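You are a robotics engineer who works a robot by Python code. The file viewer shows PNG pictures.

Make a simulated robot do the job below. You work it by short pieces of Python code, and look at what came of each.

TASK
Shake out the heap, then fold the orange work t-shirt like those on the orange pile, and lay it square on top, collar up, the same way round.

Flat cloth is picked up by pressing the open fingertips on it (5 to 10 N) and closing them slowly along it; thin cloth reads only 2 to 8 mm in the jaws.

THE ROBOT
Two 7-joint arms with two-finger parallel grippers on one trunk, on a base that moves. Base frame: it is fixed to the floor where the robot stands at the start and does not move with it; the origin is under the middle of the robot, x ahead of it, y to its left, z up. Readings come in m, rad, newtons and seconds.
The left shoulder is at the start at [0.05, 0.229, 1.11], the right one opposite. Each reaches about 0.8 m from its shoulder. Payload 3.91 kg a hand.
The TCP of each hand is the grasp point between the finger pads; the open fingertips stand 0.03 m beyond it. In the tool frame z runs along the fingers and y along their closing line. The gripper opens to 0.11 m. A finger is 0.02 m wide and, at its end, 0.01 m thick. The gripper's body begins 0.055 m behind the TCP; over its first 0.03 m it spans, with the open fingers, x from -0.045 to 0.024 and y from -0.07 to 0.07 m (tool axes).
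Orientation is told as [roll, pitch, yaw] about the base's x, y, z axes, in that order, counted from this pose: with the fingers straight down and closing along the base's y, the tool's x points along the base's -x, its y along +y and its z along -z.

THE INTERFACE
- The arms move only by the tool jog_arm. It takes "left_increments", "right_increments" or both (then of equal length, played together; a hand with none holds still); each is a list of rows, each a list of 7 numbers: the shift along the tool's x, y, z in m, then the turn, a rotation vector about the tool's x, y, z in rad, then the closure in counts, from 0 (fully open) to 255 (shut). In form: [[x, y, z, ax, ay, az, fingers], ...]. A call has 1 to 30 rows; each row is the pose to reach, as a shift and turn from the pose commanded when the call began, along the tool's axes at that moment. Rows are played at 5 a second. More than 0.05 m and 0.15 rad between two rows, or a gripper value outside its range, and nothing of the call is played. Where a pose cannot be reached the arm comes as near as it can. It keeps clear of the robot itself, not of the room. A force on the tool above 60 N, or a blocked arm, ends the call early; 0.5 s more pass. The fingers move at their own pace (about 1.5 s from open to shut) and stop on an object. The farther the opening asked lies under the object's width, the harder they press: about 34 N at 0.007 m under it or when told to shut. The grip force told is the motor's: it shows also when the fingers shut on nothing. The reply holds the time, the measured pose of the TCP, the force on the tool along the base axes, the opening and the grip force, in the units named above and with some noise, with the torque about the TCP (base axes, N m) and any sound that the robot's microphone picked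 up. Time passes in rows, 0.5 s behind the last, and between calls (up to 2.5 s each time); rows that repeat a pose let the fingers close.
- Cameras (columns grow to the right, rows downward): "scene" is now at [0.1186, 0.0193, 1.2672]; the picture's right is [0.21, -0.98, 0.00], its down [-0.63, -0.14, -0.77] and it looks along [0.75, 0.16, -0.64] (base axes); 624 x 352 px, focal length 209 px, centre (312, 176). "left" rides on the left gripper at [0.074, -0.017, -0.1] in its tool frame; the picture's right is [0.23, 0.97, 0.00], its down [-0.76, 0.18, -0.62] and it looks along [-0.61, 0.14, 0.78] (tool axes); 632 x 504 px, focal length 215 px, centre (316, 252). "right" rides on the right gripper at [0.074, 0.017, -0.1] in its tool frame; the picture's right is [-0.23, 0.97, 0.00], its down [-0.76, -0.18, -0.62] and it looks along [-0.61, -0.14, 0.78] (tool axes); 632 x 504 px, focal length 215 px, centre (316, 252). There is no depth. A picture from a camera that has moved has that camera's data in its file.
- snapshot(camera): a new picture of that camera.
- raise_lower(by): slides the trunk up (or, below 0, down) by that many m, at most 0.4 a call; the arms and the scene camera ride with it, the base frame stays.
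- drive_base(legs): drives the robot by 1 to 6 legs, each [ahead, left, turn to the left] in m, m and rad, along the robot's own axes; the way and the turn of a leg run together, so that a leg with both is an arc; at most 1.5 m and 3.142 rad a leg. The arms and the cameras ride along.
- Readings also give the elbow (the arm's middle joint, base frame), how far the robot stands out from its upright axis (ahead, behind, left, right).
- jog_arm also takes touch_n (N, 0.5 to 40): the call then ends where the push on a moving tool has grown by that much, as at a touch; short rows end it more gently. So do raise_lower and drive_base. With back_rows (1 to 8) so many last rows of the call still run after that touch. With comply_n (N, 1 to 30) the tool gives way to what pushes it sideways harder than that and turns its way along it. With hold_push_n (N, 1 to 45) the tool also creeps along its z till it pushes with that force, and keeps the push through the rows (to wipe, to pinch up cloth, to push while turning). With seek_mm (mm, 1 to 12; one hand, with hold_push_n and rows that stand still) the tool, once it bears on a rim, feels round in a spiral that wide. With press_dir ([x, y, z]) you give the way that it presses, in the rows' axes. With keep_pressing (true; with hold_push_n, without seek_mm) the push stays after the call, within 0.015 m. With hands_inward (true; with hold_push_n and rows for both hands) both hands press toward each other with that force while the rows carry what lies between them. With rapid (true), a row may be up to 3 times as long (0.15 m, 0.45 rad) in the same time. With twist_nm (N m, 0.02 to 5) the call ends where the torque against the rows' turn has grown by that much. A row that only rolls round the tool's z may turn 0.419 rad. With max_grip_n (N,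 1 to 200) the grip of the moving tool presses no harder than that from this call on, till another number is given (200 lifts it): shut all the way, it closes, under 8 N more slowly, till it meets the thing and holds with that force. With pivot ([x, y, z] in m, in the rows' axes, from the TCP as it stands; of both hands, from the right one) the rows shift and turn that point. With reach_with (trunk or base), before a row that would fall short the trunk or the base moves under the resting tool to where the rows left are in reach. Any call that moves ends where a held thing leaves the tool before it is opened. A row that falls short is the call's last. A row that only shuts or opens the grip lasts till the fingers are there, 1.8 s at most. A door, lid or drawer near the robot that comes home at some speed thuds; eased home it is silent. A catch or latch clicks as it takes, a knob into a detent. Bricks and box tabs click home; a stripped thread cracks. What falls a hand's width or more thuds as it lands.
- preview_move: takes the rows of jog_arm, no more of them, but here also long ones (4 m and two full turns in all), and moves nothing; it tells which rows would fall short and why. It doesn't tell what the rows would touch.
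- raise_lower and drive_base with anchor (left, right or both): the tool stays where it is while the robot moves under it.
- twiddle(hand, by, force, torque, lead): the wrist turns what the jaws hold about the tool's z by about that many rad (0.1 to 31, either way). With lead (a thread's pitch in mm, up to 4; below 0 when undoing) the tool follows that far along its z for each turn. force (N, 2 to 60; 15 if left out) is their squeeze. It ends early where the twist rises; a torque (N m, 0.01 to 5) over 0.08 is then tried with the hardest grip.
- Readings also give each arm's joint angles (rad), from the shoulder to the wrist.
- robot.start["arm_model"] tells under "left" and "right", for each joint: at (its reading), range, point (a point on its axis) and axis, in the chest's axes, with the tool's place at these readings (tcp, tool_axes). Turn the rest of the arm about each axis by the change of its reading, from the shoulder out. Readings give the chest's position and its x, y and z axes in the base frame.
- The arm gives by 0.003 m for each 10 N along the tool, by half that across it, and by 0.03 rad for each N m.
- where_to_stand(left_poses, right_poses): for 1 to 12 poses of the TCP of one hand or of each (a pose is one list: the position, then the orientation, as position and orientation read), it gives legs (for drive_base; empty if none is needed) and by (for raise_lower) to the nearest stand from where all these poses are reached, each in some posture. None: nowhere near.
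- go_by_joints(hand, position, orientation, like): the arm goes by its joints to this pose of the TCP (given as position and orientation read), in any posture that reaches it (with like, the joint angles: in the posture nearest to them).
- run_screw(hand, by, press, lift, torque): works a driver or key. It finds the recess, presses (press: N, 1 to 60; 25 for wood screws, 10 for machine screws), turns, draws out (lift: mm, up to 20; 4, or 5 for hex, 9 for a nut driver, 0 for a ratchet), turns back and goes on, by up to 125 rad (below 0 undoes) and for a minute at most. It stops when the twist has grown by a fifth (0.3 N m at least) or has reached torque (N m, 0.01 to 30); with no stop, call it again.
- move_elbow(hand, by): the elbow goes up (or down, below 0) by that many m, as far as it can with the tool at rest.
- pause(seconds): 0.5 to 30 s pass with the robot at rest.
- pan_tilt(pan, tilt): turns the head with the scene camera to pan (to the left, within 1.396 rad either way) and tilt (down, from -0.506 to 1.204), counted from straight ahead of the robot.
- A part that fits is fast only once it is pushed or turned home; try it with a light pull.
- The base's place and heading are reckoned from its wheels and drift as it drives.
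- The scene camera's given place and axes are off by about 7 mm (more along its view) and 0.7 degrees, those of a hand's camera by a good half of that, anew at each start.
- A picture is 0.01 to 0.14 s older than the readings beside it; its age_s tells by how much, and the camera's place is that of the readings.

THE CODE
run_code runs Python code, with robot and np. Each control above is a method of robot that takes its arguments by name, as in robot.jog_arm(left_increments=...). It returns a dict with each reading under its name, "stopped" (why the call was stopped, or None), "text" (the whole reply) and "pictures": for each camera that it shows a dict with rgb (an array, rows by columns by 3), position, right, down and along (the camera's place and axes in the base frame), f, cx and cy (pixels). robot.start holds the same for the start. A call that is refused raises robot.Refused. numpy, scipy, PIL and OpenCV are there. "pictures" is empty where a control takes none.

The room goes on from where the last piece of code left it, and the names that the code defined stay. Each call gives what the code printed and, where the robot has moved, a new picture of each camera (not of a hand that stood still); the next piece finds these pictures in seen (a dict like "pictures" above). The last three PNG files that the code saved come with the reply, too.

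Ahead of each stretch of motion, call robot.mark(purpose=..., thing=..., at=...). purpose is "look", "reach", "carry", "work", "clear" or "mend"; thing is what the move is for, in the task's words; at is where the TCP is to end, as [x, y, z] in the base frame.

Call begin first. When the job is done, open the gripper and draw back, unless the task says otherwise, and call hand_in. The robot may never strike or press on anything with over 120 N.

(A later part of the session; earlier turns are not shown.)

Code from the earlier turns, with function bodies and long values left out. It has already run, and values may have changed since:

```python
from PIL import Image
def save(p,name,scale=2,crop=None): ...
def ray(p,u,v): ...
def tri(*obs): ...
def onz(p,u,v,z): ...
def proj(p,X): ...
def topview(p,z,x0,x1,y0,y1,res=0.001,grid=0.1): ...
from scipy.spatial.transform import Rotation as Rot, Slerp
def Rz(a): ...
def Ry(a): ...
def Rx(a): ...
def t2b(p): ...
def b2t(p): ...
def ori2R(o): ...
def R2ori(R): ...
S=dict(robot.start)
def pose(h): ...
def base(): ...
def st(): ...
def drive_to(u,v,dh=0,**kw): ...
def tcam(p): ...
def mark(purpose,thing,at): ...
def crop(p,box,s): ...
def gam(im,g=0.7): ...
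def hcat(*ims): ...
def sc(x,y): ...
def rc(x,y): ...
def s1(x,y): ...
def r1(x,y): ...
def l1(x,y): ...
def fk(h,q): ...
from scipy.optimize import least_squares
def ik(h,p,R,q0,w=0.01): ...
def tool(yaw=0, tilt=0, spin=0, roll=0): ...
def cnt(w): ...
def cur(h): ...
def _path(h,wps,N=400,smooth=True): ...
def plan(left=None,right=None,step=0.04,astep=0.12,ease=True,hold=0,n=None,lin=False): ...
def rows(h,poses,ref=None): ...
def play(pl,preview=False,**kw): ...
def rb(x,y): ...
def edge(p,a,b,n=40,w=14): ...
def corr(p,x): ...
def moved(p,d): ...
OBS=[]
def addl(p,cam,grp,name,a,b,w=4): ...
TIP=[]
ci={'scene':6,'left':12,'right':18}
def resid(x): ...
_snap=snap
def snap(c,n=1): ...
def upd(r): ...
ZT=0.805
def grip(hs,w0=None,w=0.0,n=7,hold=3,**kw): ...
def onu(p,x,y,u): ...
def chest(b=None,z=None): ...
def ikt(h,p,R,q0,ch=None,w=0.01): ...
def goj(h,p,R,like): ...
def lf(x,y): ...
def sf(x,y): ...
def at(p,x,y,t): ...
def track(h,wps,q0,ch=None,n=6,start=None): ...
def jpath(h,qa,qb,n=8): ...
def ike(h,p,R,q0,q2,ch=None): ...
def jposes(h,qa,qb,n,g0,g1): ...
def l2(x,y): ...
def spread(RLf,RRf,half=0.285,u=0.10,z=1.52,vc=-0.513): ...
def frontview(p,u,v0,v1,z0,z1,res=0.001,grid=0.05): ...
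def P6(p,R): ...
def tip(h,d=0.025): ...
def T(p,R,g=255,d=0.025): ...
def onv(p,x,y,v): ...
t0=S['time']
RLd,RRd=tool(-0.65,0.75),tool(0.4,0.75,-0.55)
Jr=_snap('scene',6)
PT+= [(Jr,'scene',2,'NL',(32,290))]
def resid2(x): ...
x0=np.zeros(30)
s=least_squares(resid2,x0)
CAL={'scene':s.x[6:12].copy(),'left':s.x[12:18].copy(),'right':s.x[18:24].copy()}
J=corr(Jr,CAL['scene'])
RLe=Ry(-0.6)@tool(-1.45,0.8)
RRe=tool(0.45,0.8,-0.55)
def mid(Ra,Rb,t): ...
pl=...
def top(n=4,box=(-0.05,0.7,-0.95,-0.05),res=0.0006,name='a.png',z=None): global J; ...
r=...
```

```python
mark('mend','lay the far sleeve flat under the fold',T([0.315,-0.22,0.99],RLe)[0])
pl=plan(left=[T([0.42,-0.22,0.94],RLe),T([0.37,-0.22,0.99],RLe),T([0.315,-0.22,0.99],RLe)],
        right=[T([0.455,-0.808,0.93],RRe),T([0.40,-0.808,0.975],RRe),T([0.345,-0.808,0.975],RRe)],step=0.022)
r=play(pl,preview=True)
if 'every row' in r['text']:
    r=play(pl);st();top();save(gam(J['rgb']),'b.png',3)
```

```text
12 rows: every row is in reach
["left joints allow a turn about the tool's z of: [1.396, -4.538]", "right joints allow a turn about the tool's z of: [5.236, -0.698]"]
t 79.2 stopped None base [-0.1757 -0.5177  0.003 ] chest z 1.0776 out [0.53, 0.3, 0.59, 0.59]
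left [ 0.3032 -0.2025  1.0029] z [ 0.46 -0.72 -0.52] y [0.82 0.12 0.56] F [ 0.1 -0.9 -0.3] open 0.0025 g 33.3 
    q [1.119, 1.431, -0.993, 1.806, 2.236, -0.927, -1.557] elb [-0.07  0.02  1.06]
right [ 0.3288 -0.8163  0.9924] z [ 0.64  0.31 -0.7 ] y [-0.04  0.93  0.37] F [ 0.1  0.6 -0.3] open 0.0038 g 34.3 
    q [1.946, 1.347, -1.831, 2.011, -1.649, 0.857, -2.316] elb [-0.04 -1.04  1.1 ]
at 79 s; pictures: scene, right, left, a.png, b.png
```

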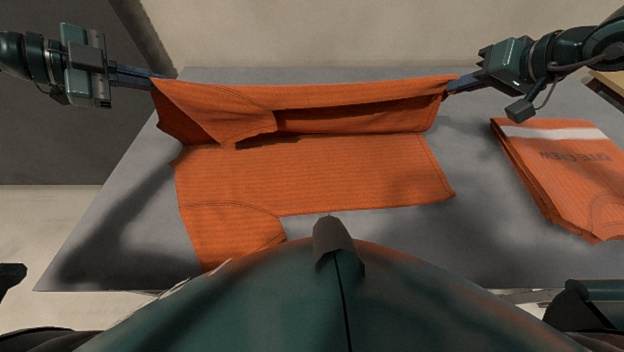

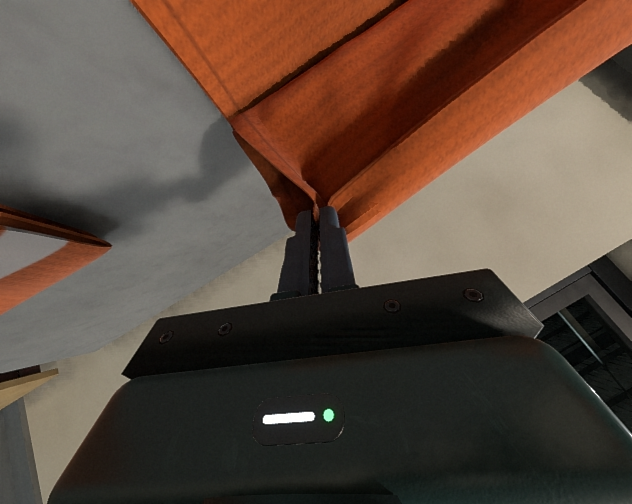

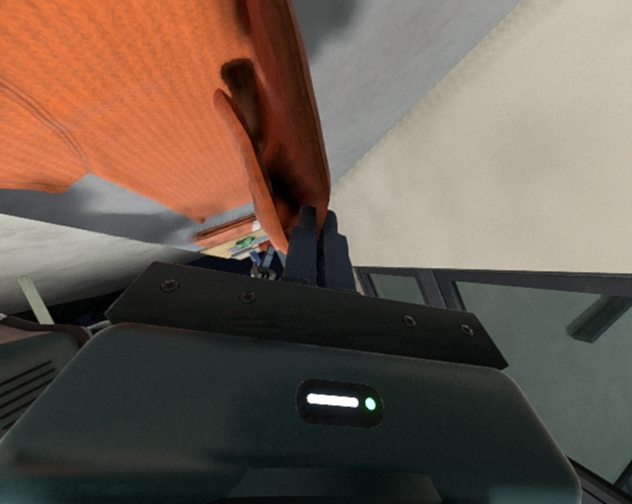

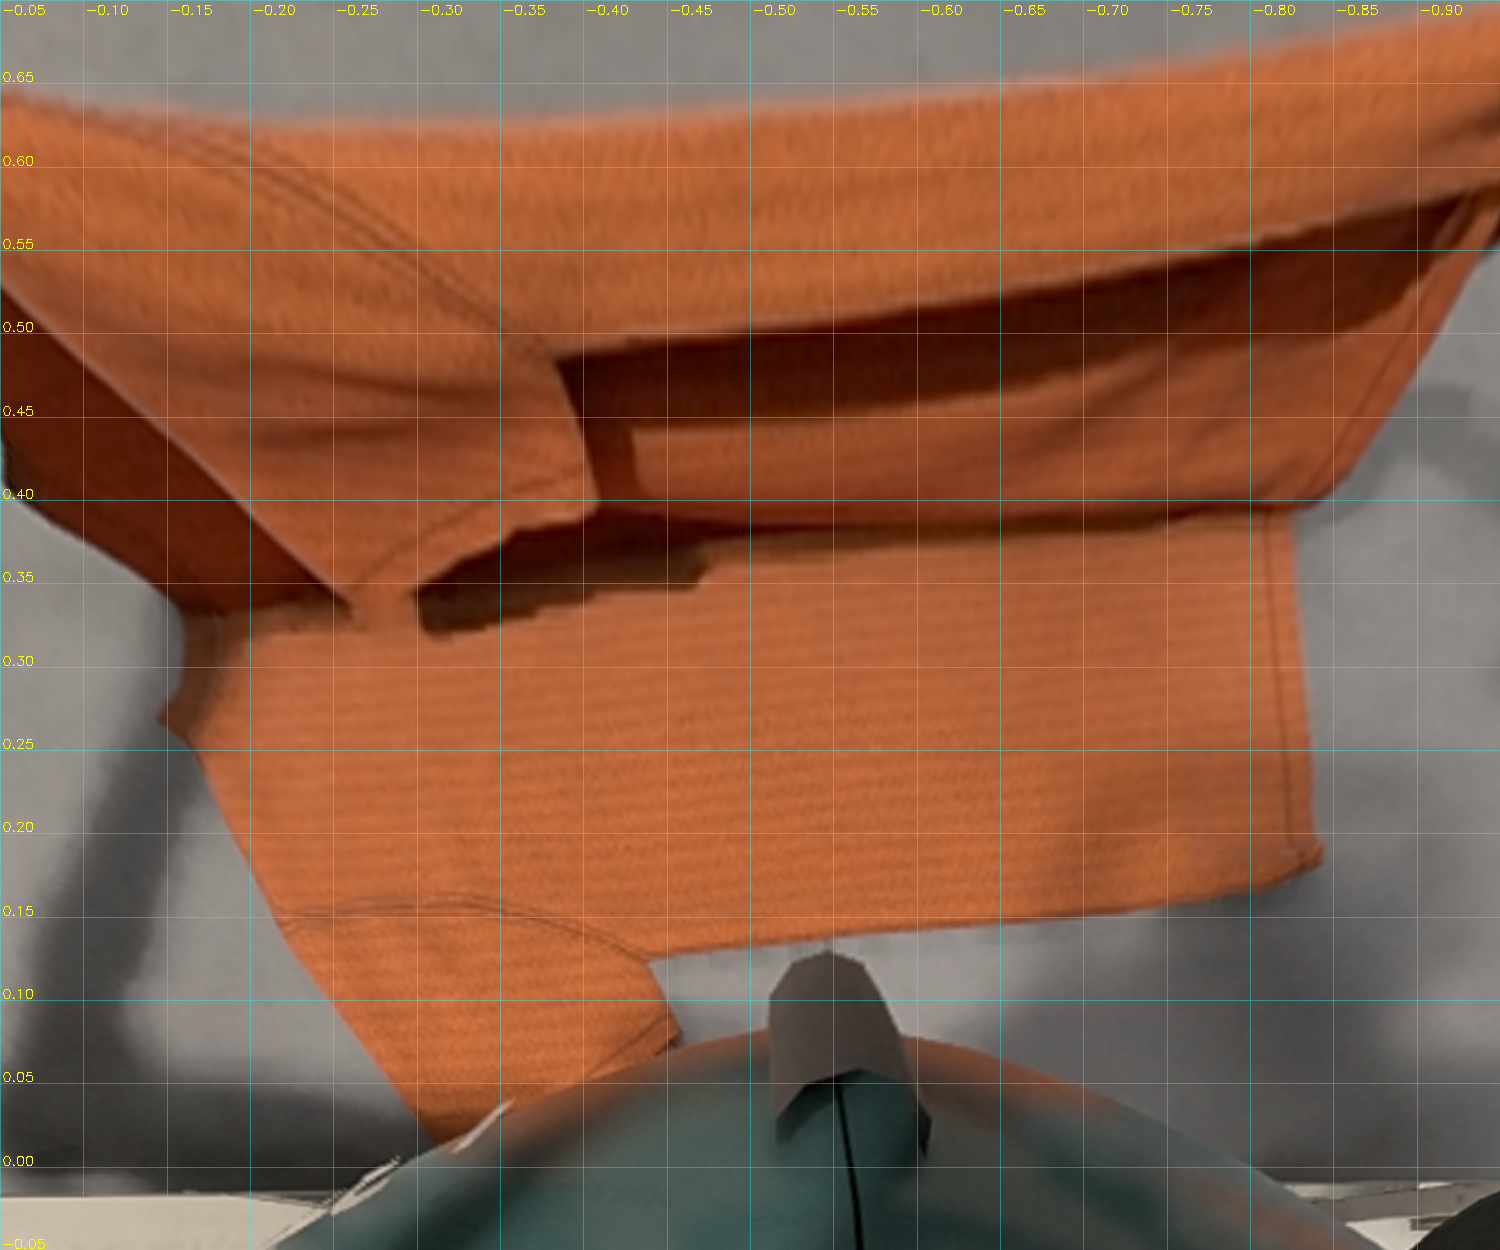

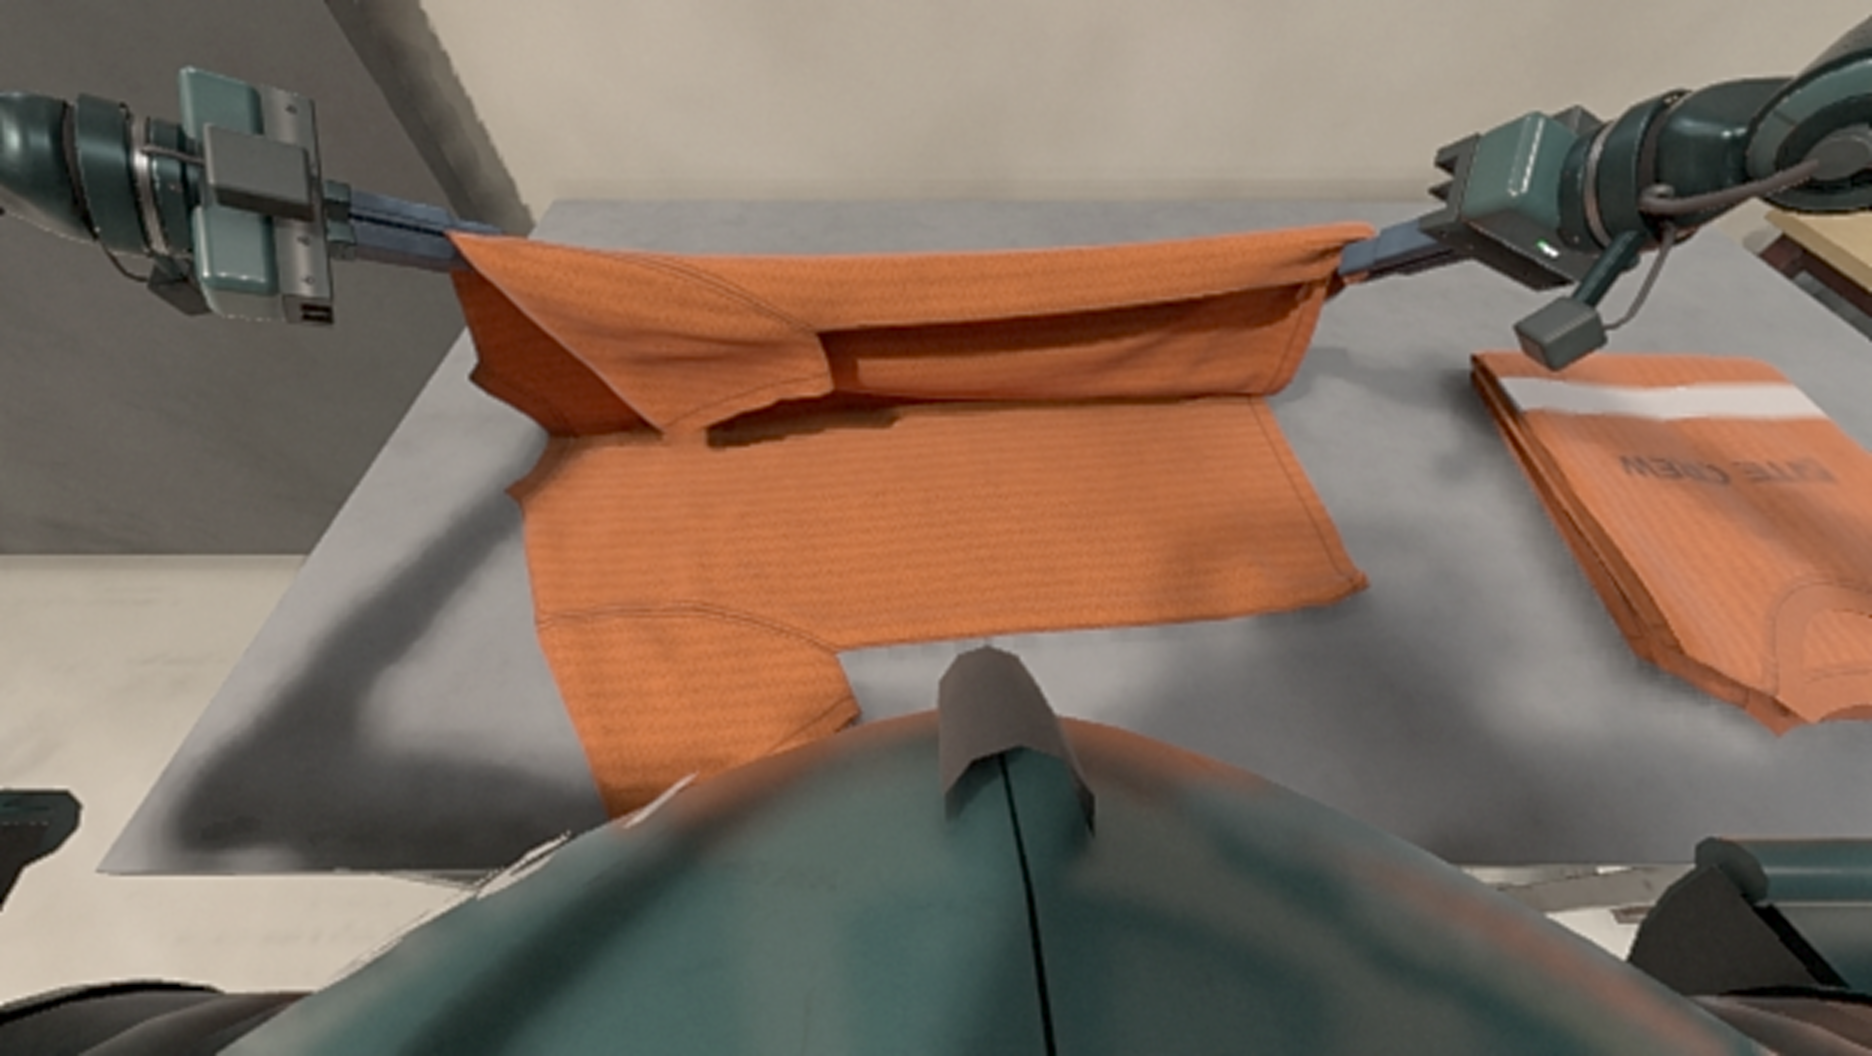

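```python
mark('work','fold the far side of the t-shirt in',T([0.44,-0.22,0.848],RLe)[0])
pl=plan(left=[T([0.33,-0.22,0.955],RLe),T([0.385,-0.22,0.915],RLe),T([0.42,-0.22,0.875],RLe),T([0.44,-0.22,0.848],RLe)],
        right=[T([0.39,-0.808,0.955],RRe),T([0.435,-0.808,0.915],RRe),T([0.455,-0.808,0.87],RRe),T([0.47,-0.808,0.835],RRe)],step=0.016)
r=play(pl,preview=True)
if 'every row' in r['text']:
    r=play(pl);st();top();save(gam(J['rgb']),'b.png',3)
```

```text
15 rows: every row is in reach
["left joints allow a turn about the tool's z of: [1.047, -5.236]", "right joints allow a turn about the tool's z of: [5.934, -0.349]"]
t 83.0 stopped None base [-0.1757 -0.5177  0.003 ] chest z 1.077 out [0.66, 0.3, 0.54, 0.54]
left [ 0.4286 -0.201   0.8608] z [ 0.46 -0.71 -0.53] y [0.82 0.12 0.56] F [ 0.2 -0.6 -0.1] open 0.0025 g 34.2 
    q [1.038, 0.958, -1.068, 1.168, 2.192, -0.937, -1.922] elb [ 0.04 -0.04  0.99]
right [ 0.4544 -0.8151  0.853 ] z [ 0.65  0.31 -0.69] y [-0.04  0.93  0.38] F [0.3 0.2 0. ] open 0.0038 g 34.0 
    q [1.585, 0.962, -1.89, 1.443, -1.567, 0.463, -2.534] elb [ 0.07 -0.99  1.07]
at 83 s; pictures: scene, right, left, a.png, b.png
```

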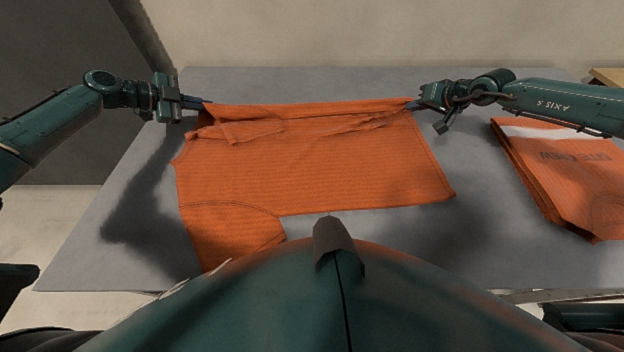

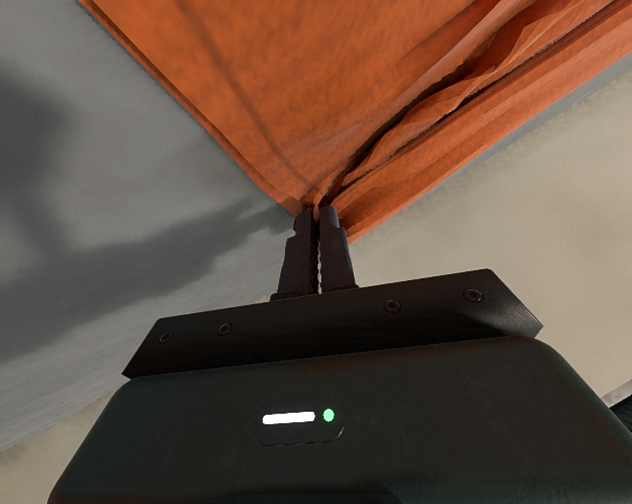

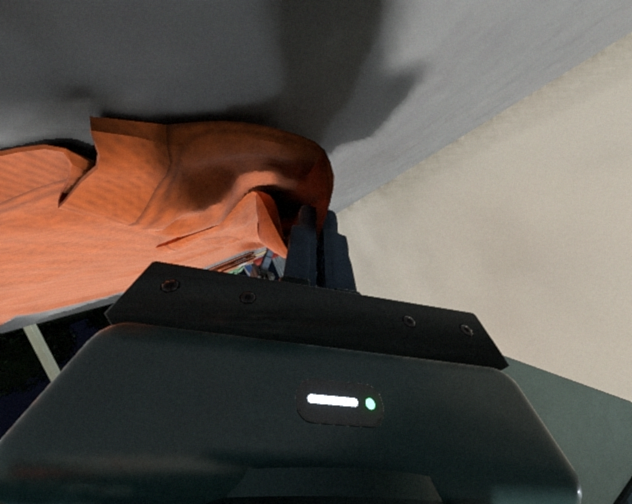

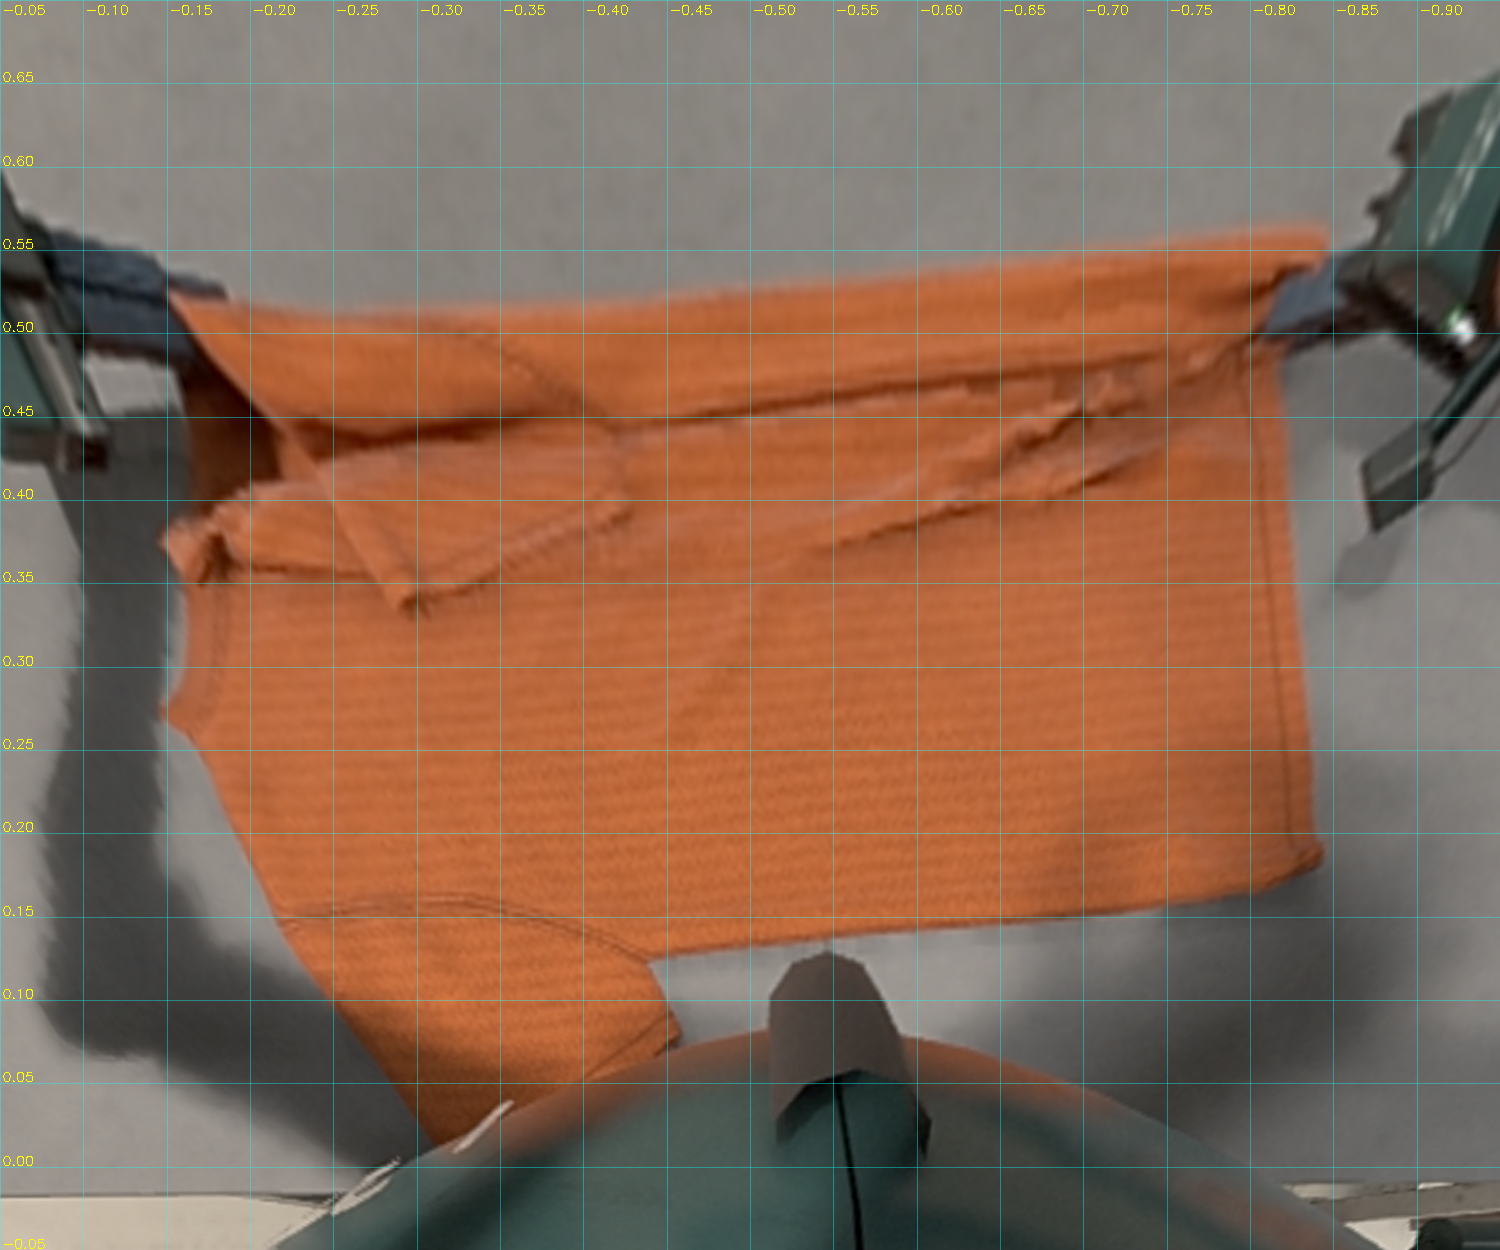

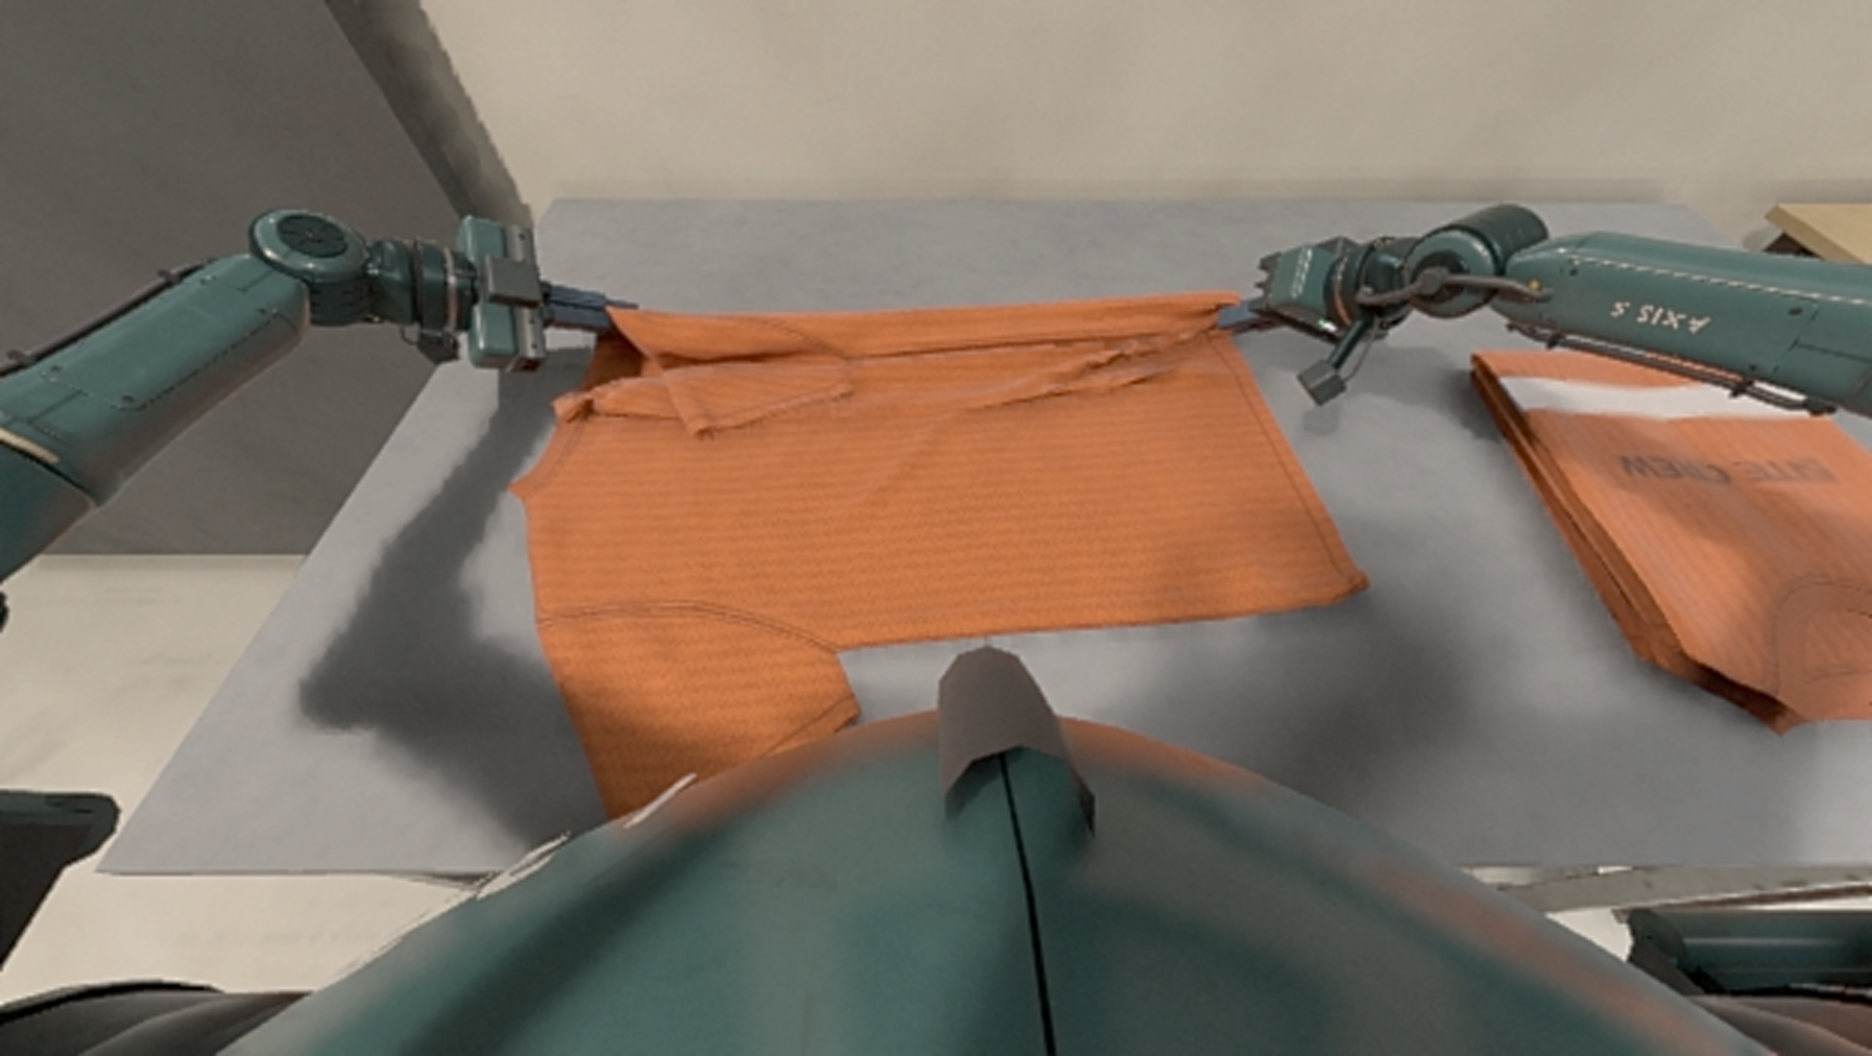

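```python
mark('mend','pull the pleat out of the t-shirt',T([0.535,-0.222,0.845],RLd)[0])
RLf=tool(-0.8,0.8)
pl=plan(left=[T([0.49,-0.222,0.875],mid(RLe,RLf,0.6)),T([0.535,-0.224,0.84],RLf)],
        right=[T([0.505,-0.806,0.86],RRe),T([0.548,-0.806,0.835],RRe)],step=0.014)
r=play(pl,preview=True)
if 'every row' in r['text']:
    r=play(pl);st();top();save(gam(J['rgb']),'b.png',3)
```

```text
11 rows: every row is in reach
["left joints allow a turn about the tool's z of: [1.92, -4.189]", "right joints allow a turn about the tool's z of: [6.283, 0.0]"]
t 85.7 stopped None base [-0.1757 -0.5177  0.003 ] chest z 1.0793 out [0.73, 0.3, 0.46, 0.48]
left [ 0.5222 -0.2113  0.8582] z [ 0.5  -0.51 -0.7 ] y [0.72 0.7  0.  ] F [-0.  -0.3 -0.2] open 0.0025 g 34.2 
    q [1.307, 0.62, -1.265, 0.686, 1.963, -0.965, -0.993] elb [ 0.13 -0.12  1.02]
right [ 0.5317 -0.8138  0.8525] z [ 0.65  0.32 -0.69] y [-0.05  0.93  0.38] F [-0.3  0.3  0.1] open 0.0038 g 33.9 
    q [1.463, 0.705, -1.717, 0.965, -1.258, 0.567, -2.943] elb [ 0.12 -0.93  1.05]
at 86 s; pictures: scene, right, left, a.png, b.png
```

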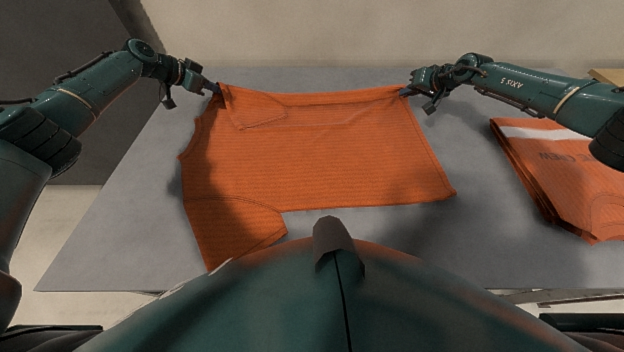

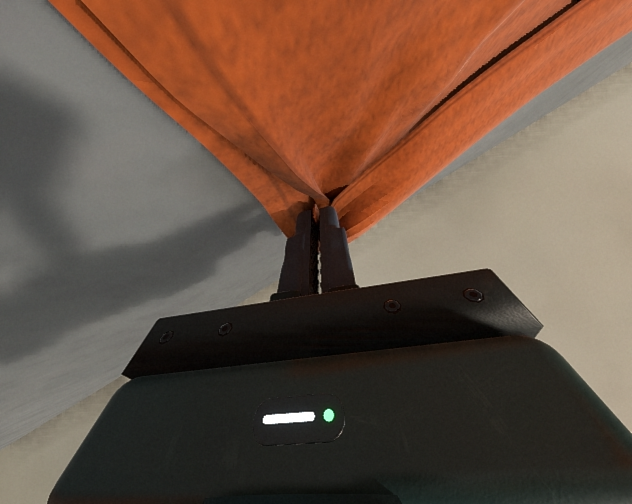

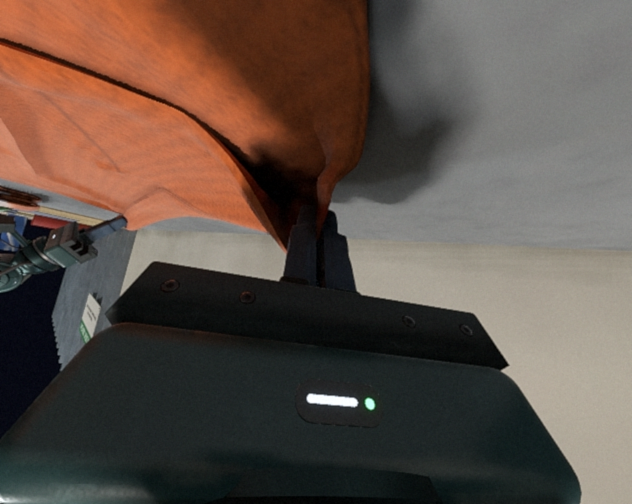

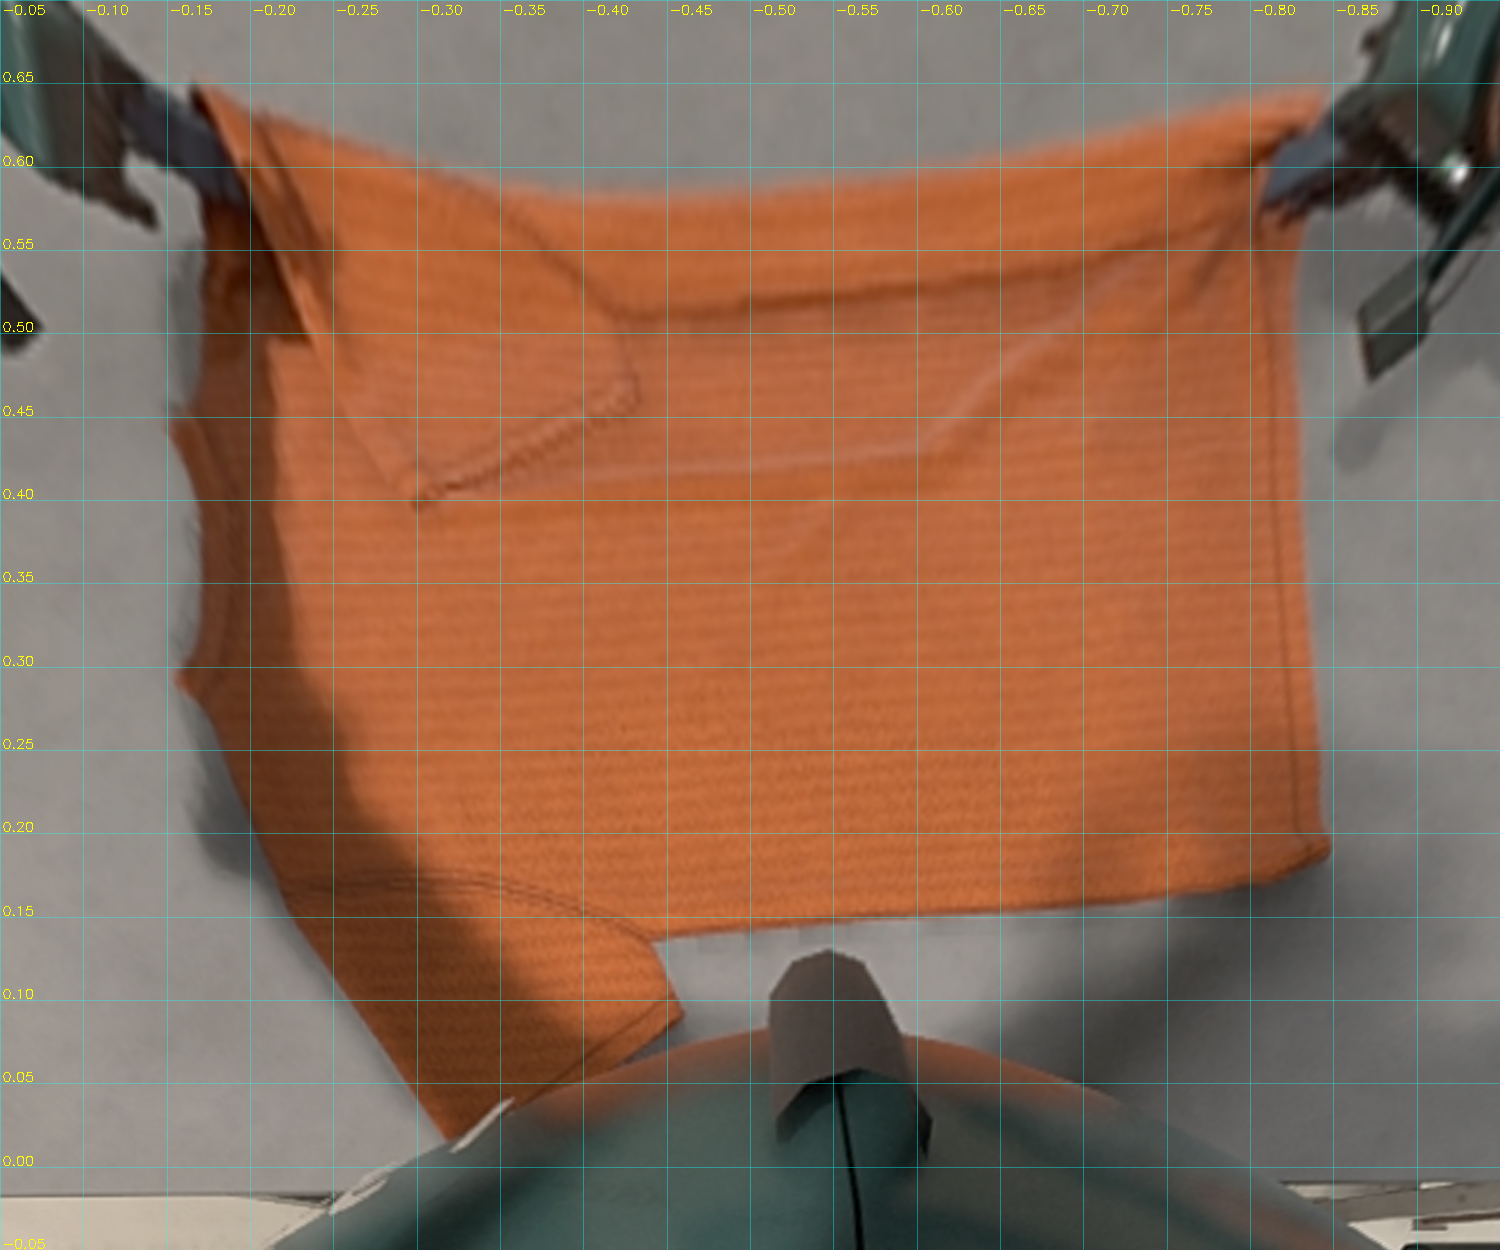

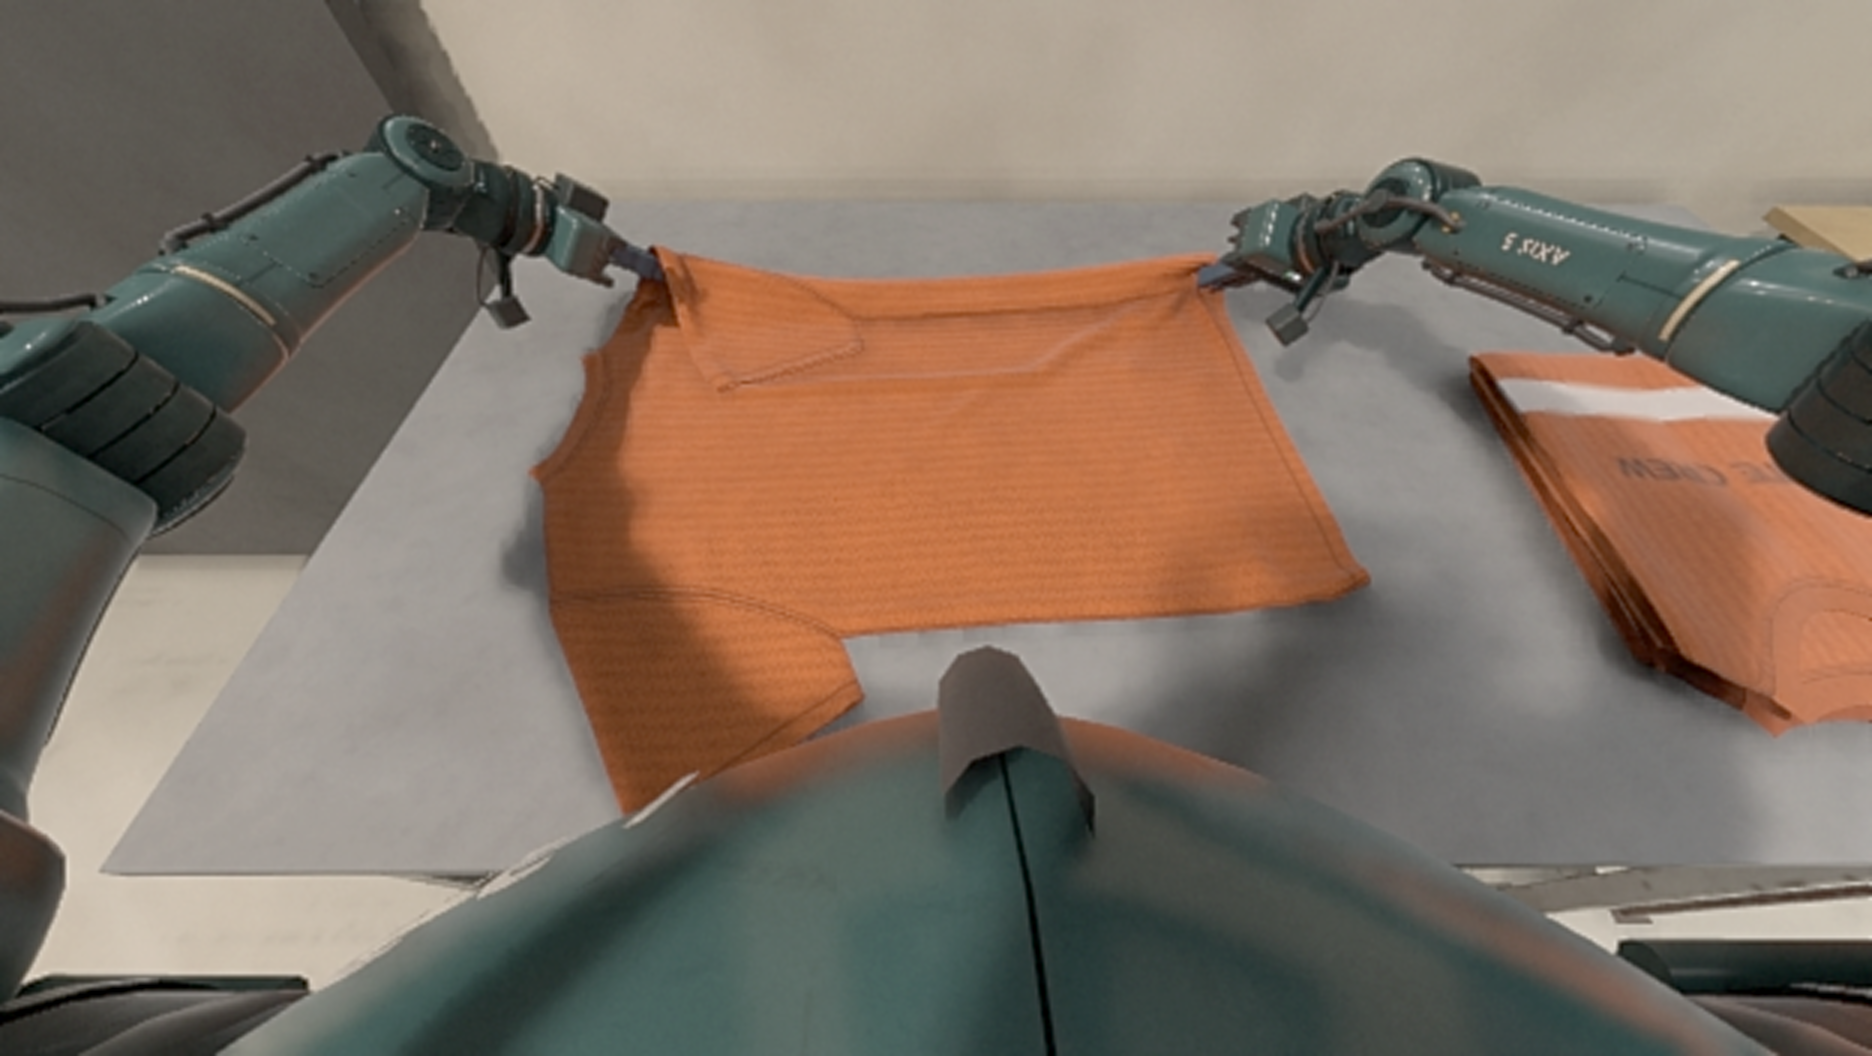

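```python
mark('clear','shoulder of the t-shirt',[0.49,-0.18,0.90])
p0,R0_=cur('left')
r=grip(['left'],w=0.022,n=2,hold=1)
mark('reach','cuff of the far sleeve',[0.425,-0.325,0.84])
Rc_=tool(-1.12,0.0)
pl=plan(left=[(p0-0.045*R0_[:,2]+[0,0.01,-0.005],R0_,cnt(0.022)),([0.46,-0.22,0.92],tool(-0.95,0.45),cnt(0.03)),([0.425,-0.322,0.875],Rc_,cnt(0.035))],step=0.025)
r=play(pl,preview=True)
if 'every row' in r['text']:
    r=play(pl);st();top()
    K=snap('left',4);Image.fromarray(gam(crop(K,(120,40,520,310),4)[::-1,::-1],0.7)).save('b.png')
```

```text
12 rows: every row is in reach
["left joints allow a turn about the tool's z of: [2.443, -3.491]"]
t 89.7 stopped None base [-0.1757 -0.5177  0.003 ] chest z 1.078 out [0.73, 0.3, 0.4, 0.48]
left [ 0.4241 -0.3222  0.8752] z [-0.  0. -1.] y [0.9  0.44 0.  ] F [ 0.1 -0.1  0. ] open 0.034 g 0.0 
    q [1.597, 0.426, -1.672, 1.007, 1.637, -1.508, -0.545] elb [ 0.16 -0.18  1.08]
right [ 0.5318 -0.8142  0.8526] z [ 0.65  0.32 -0.69] y [-0.05  0.93  0.38] F [-0.1  0.2 -0.4] open 0.0038 g 33.6 
    q [1.463, 0.709, -1.71, 0.969, -1.267, 0.571, -2.939] elb [ 0.12 -0.93  1.05]
at 90 s; pictures: scene, left, a.png, b.png
```

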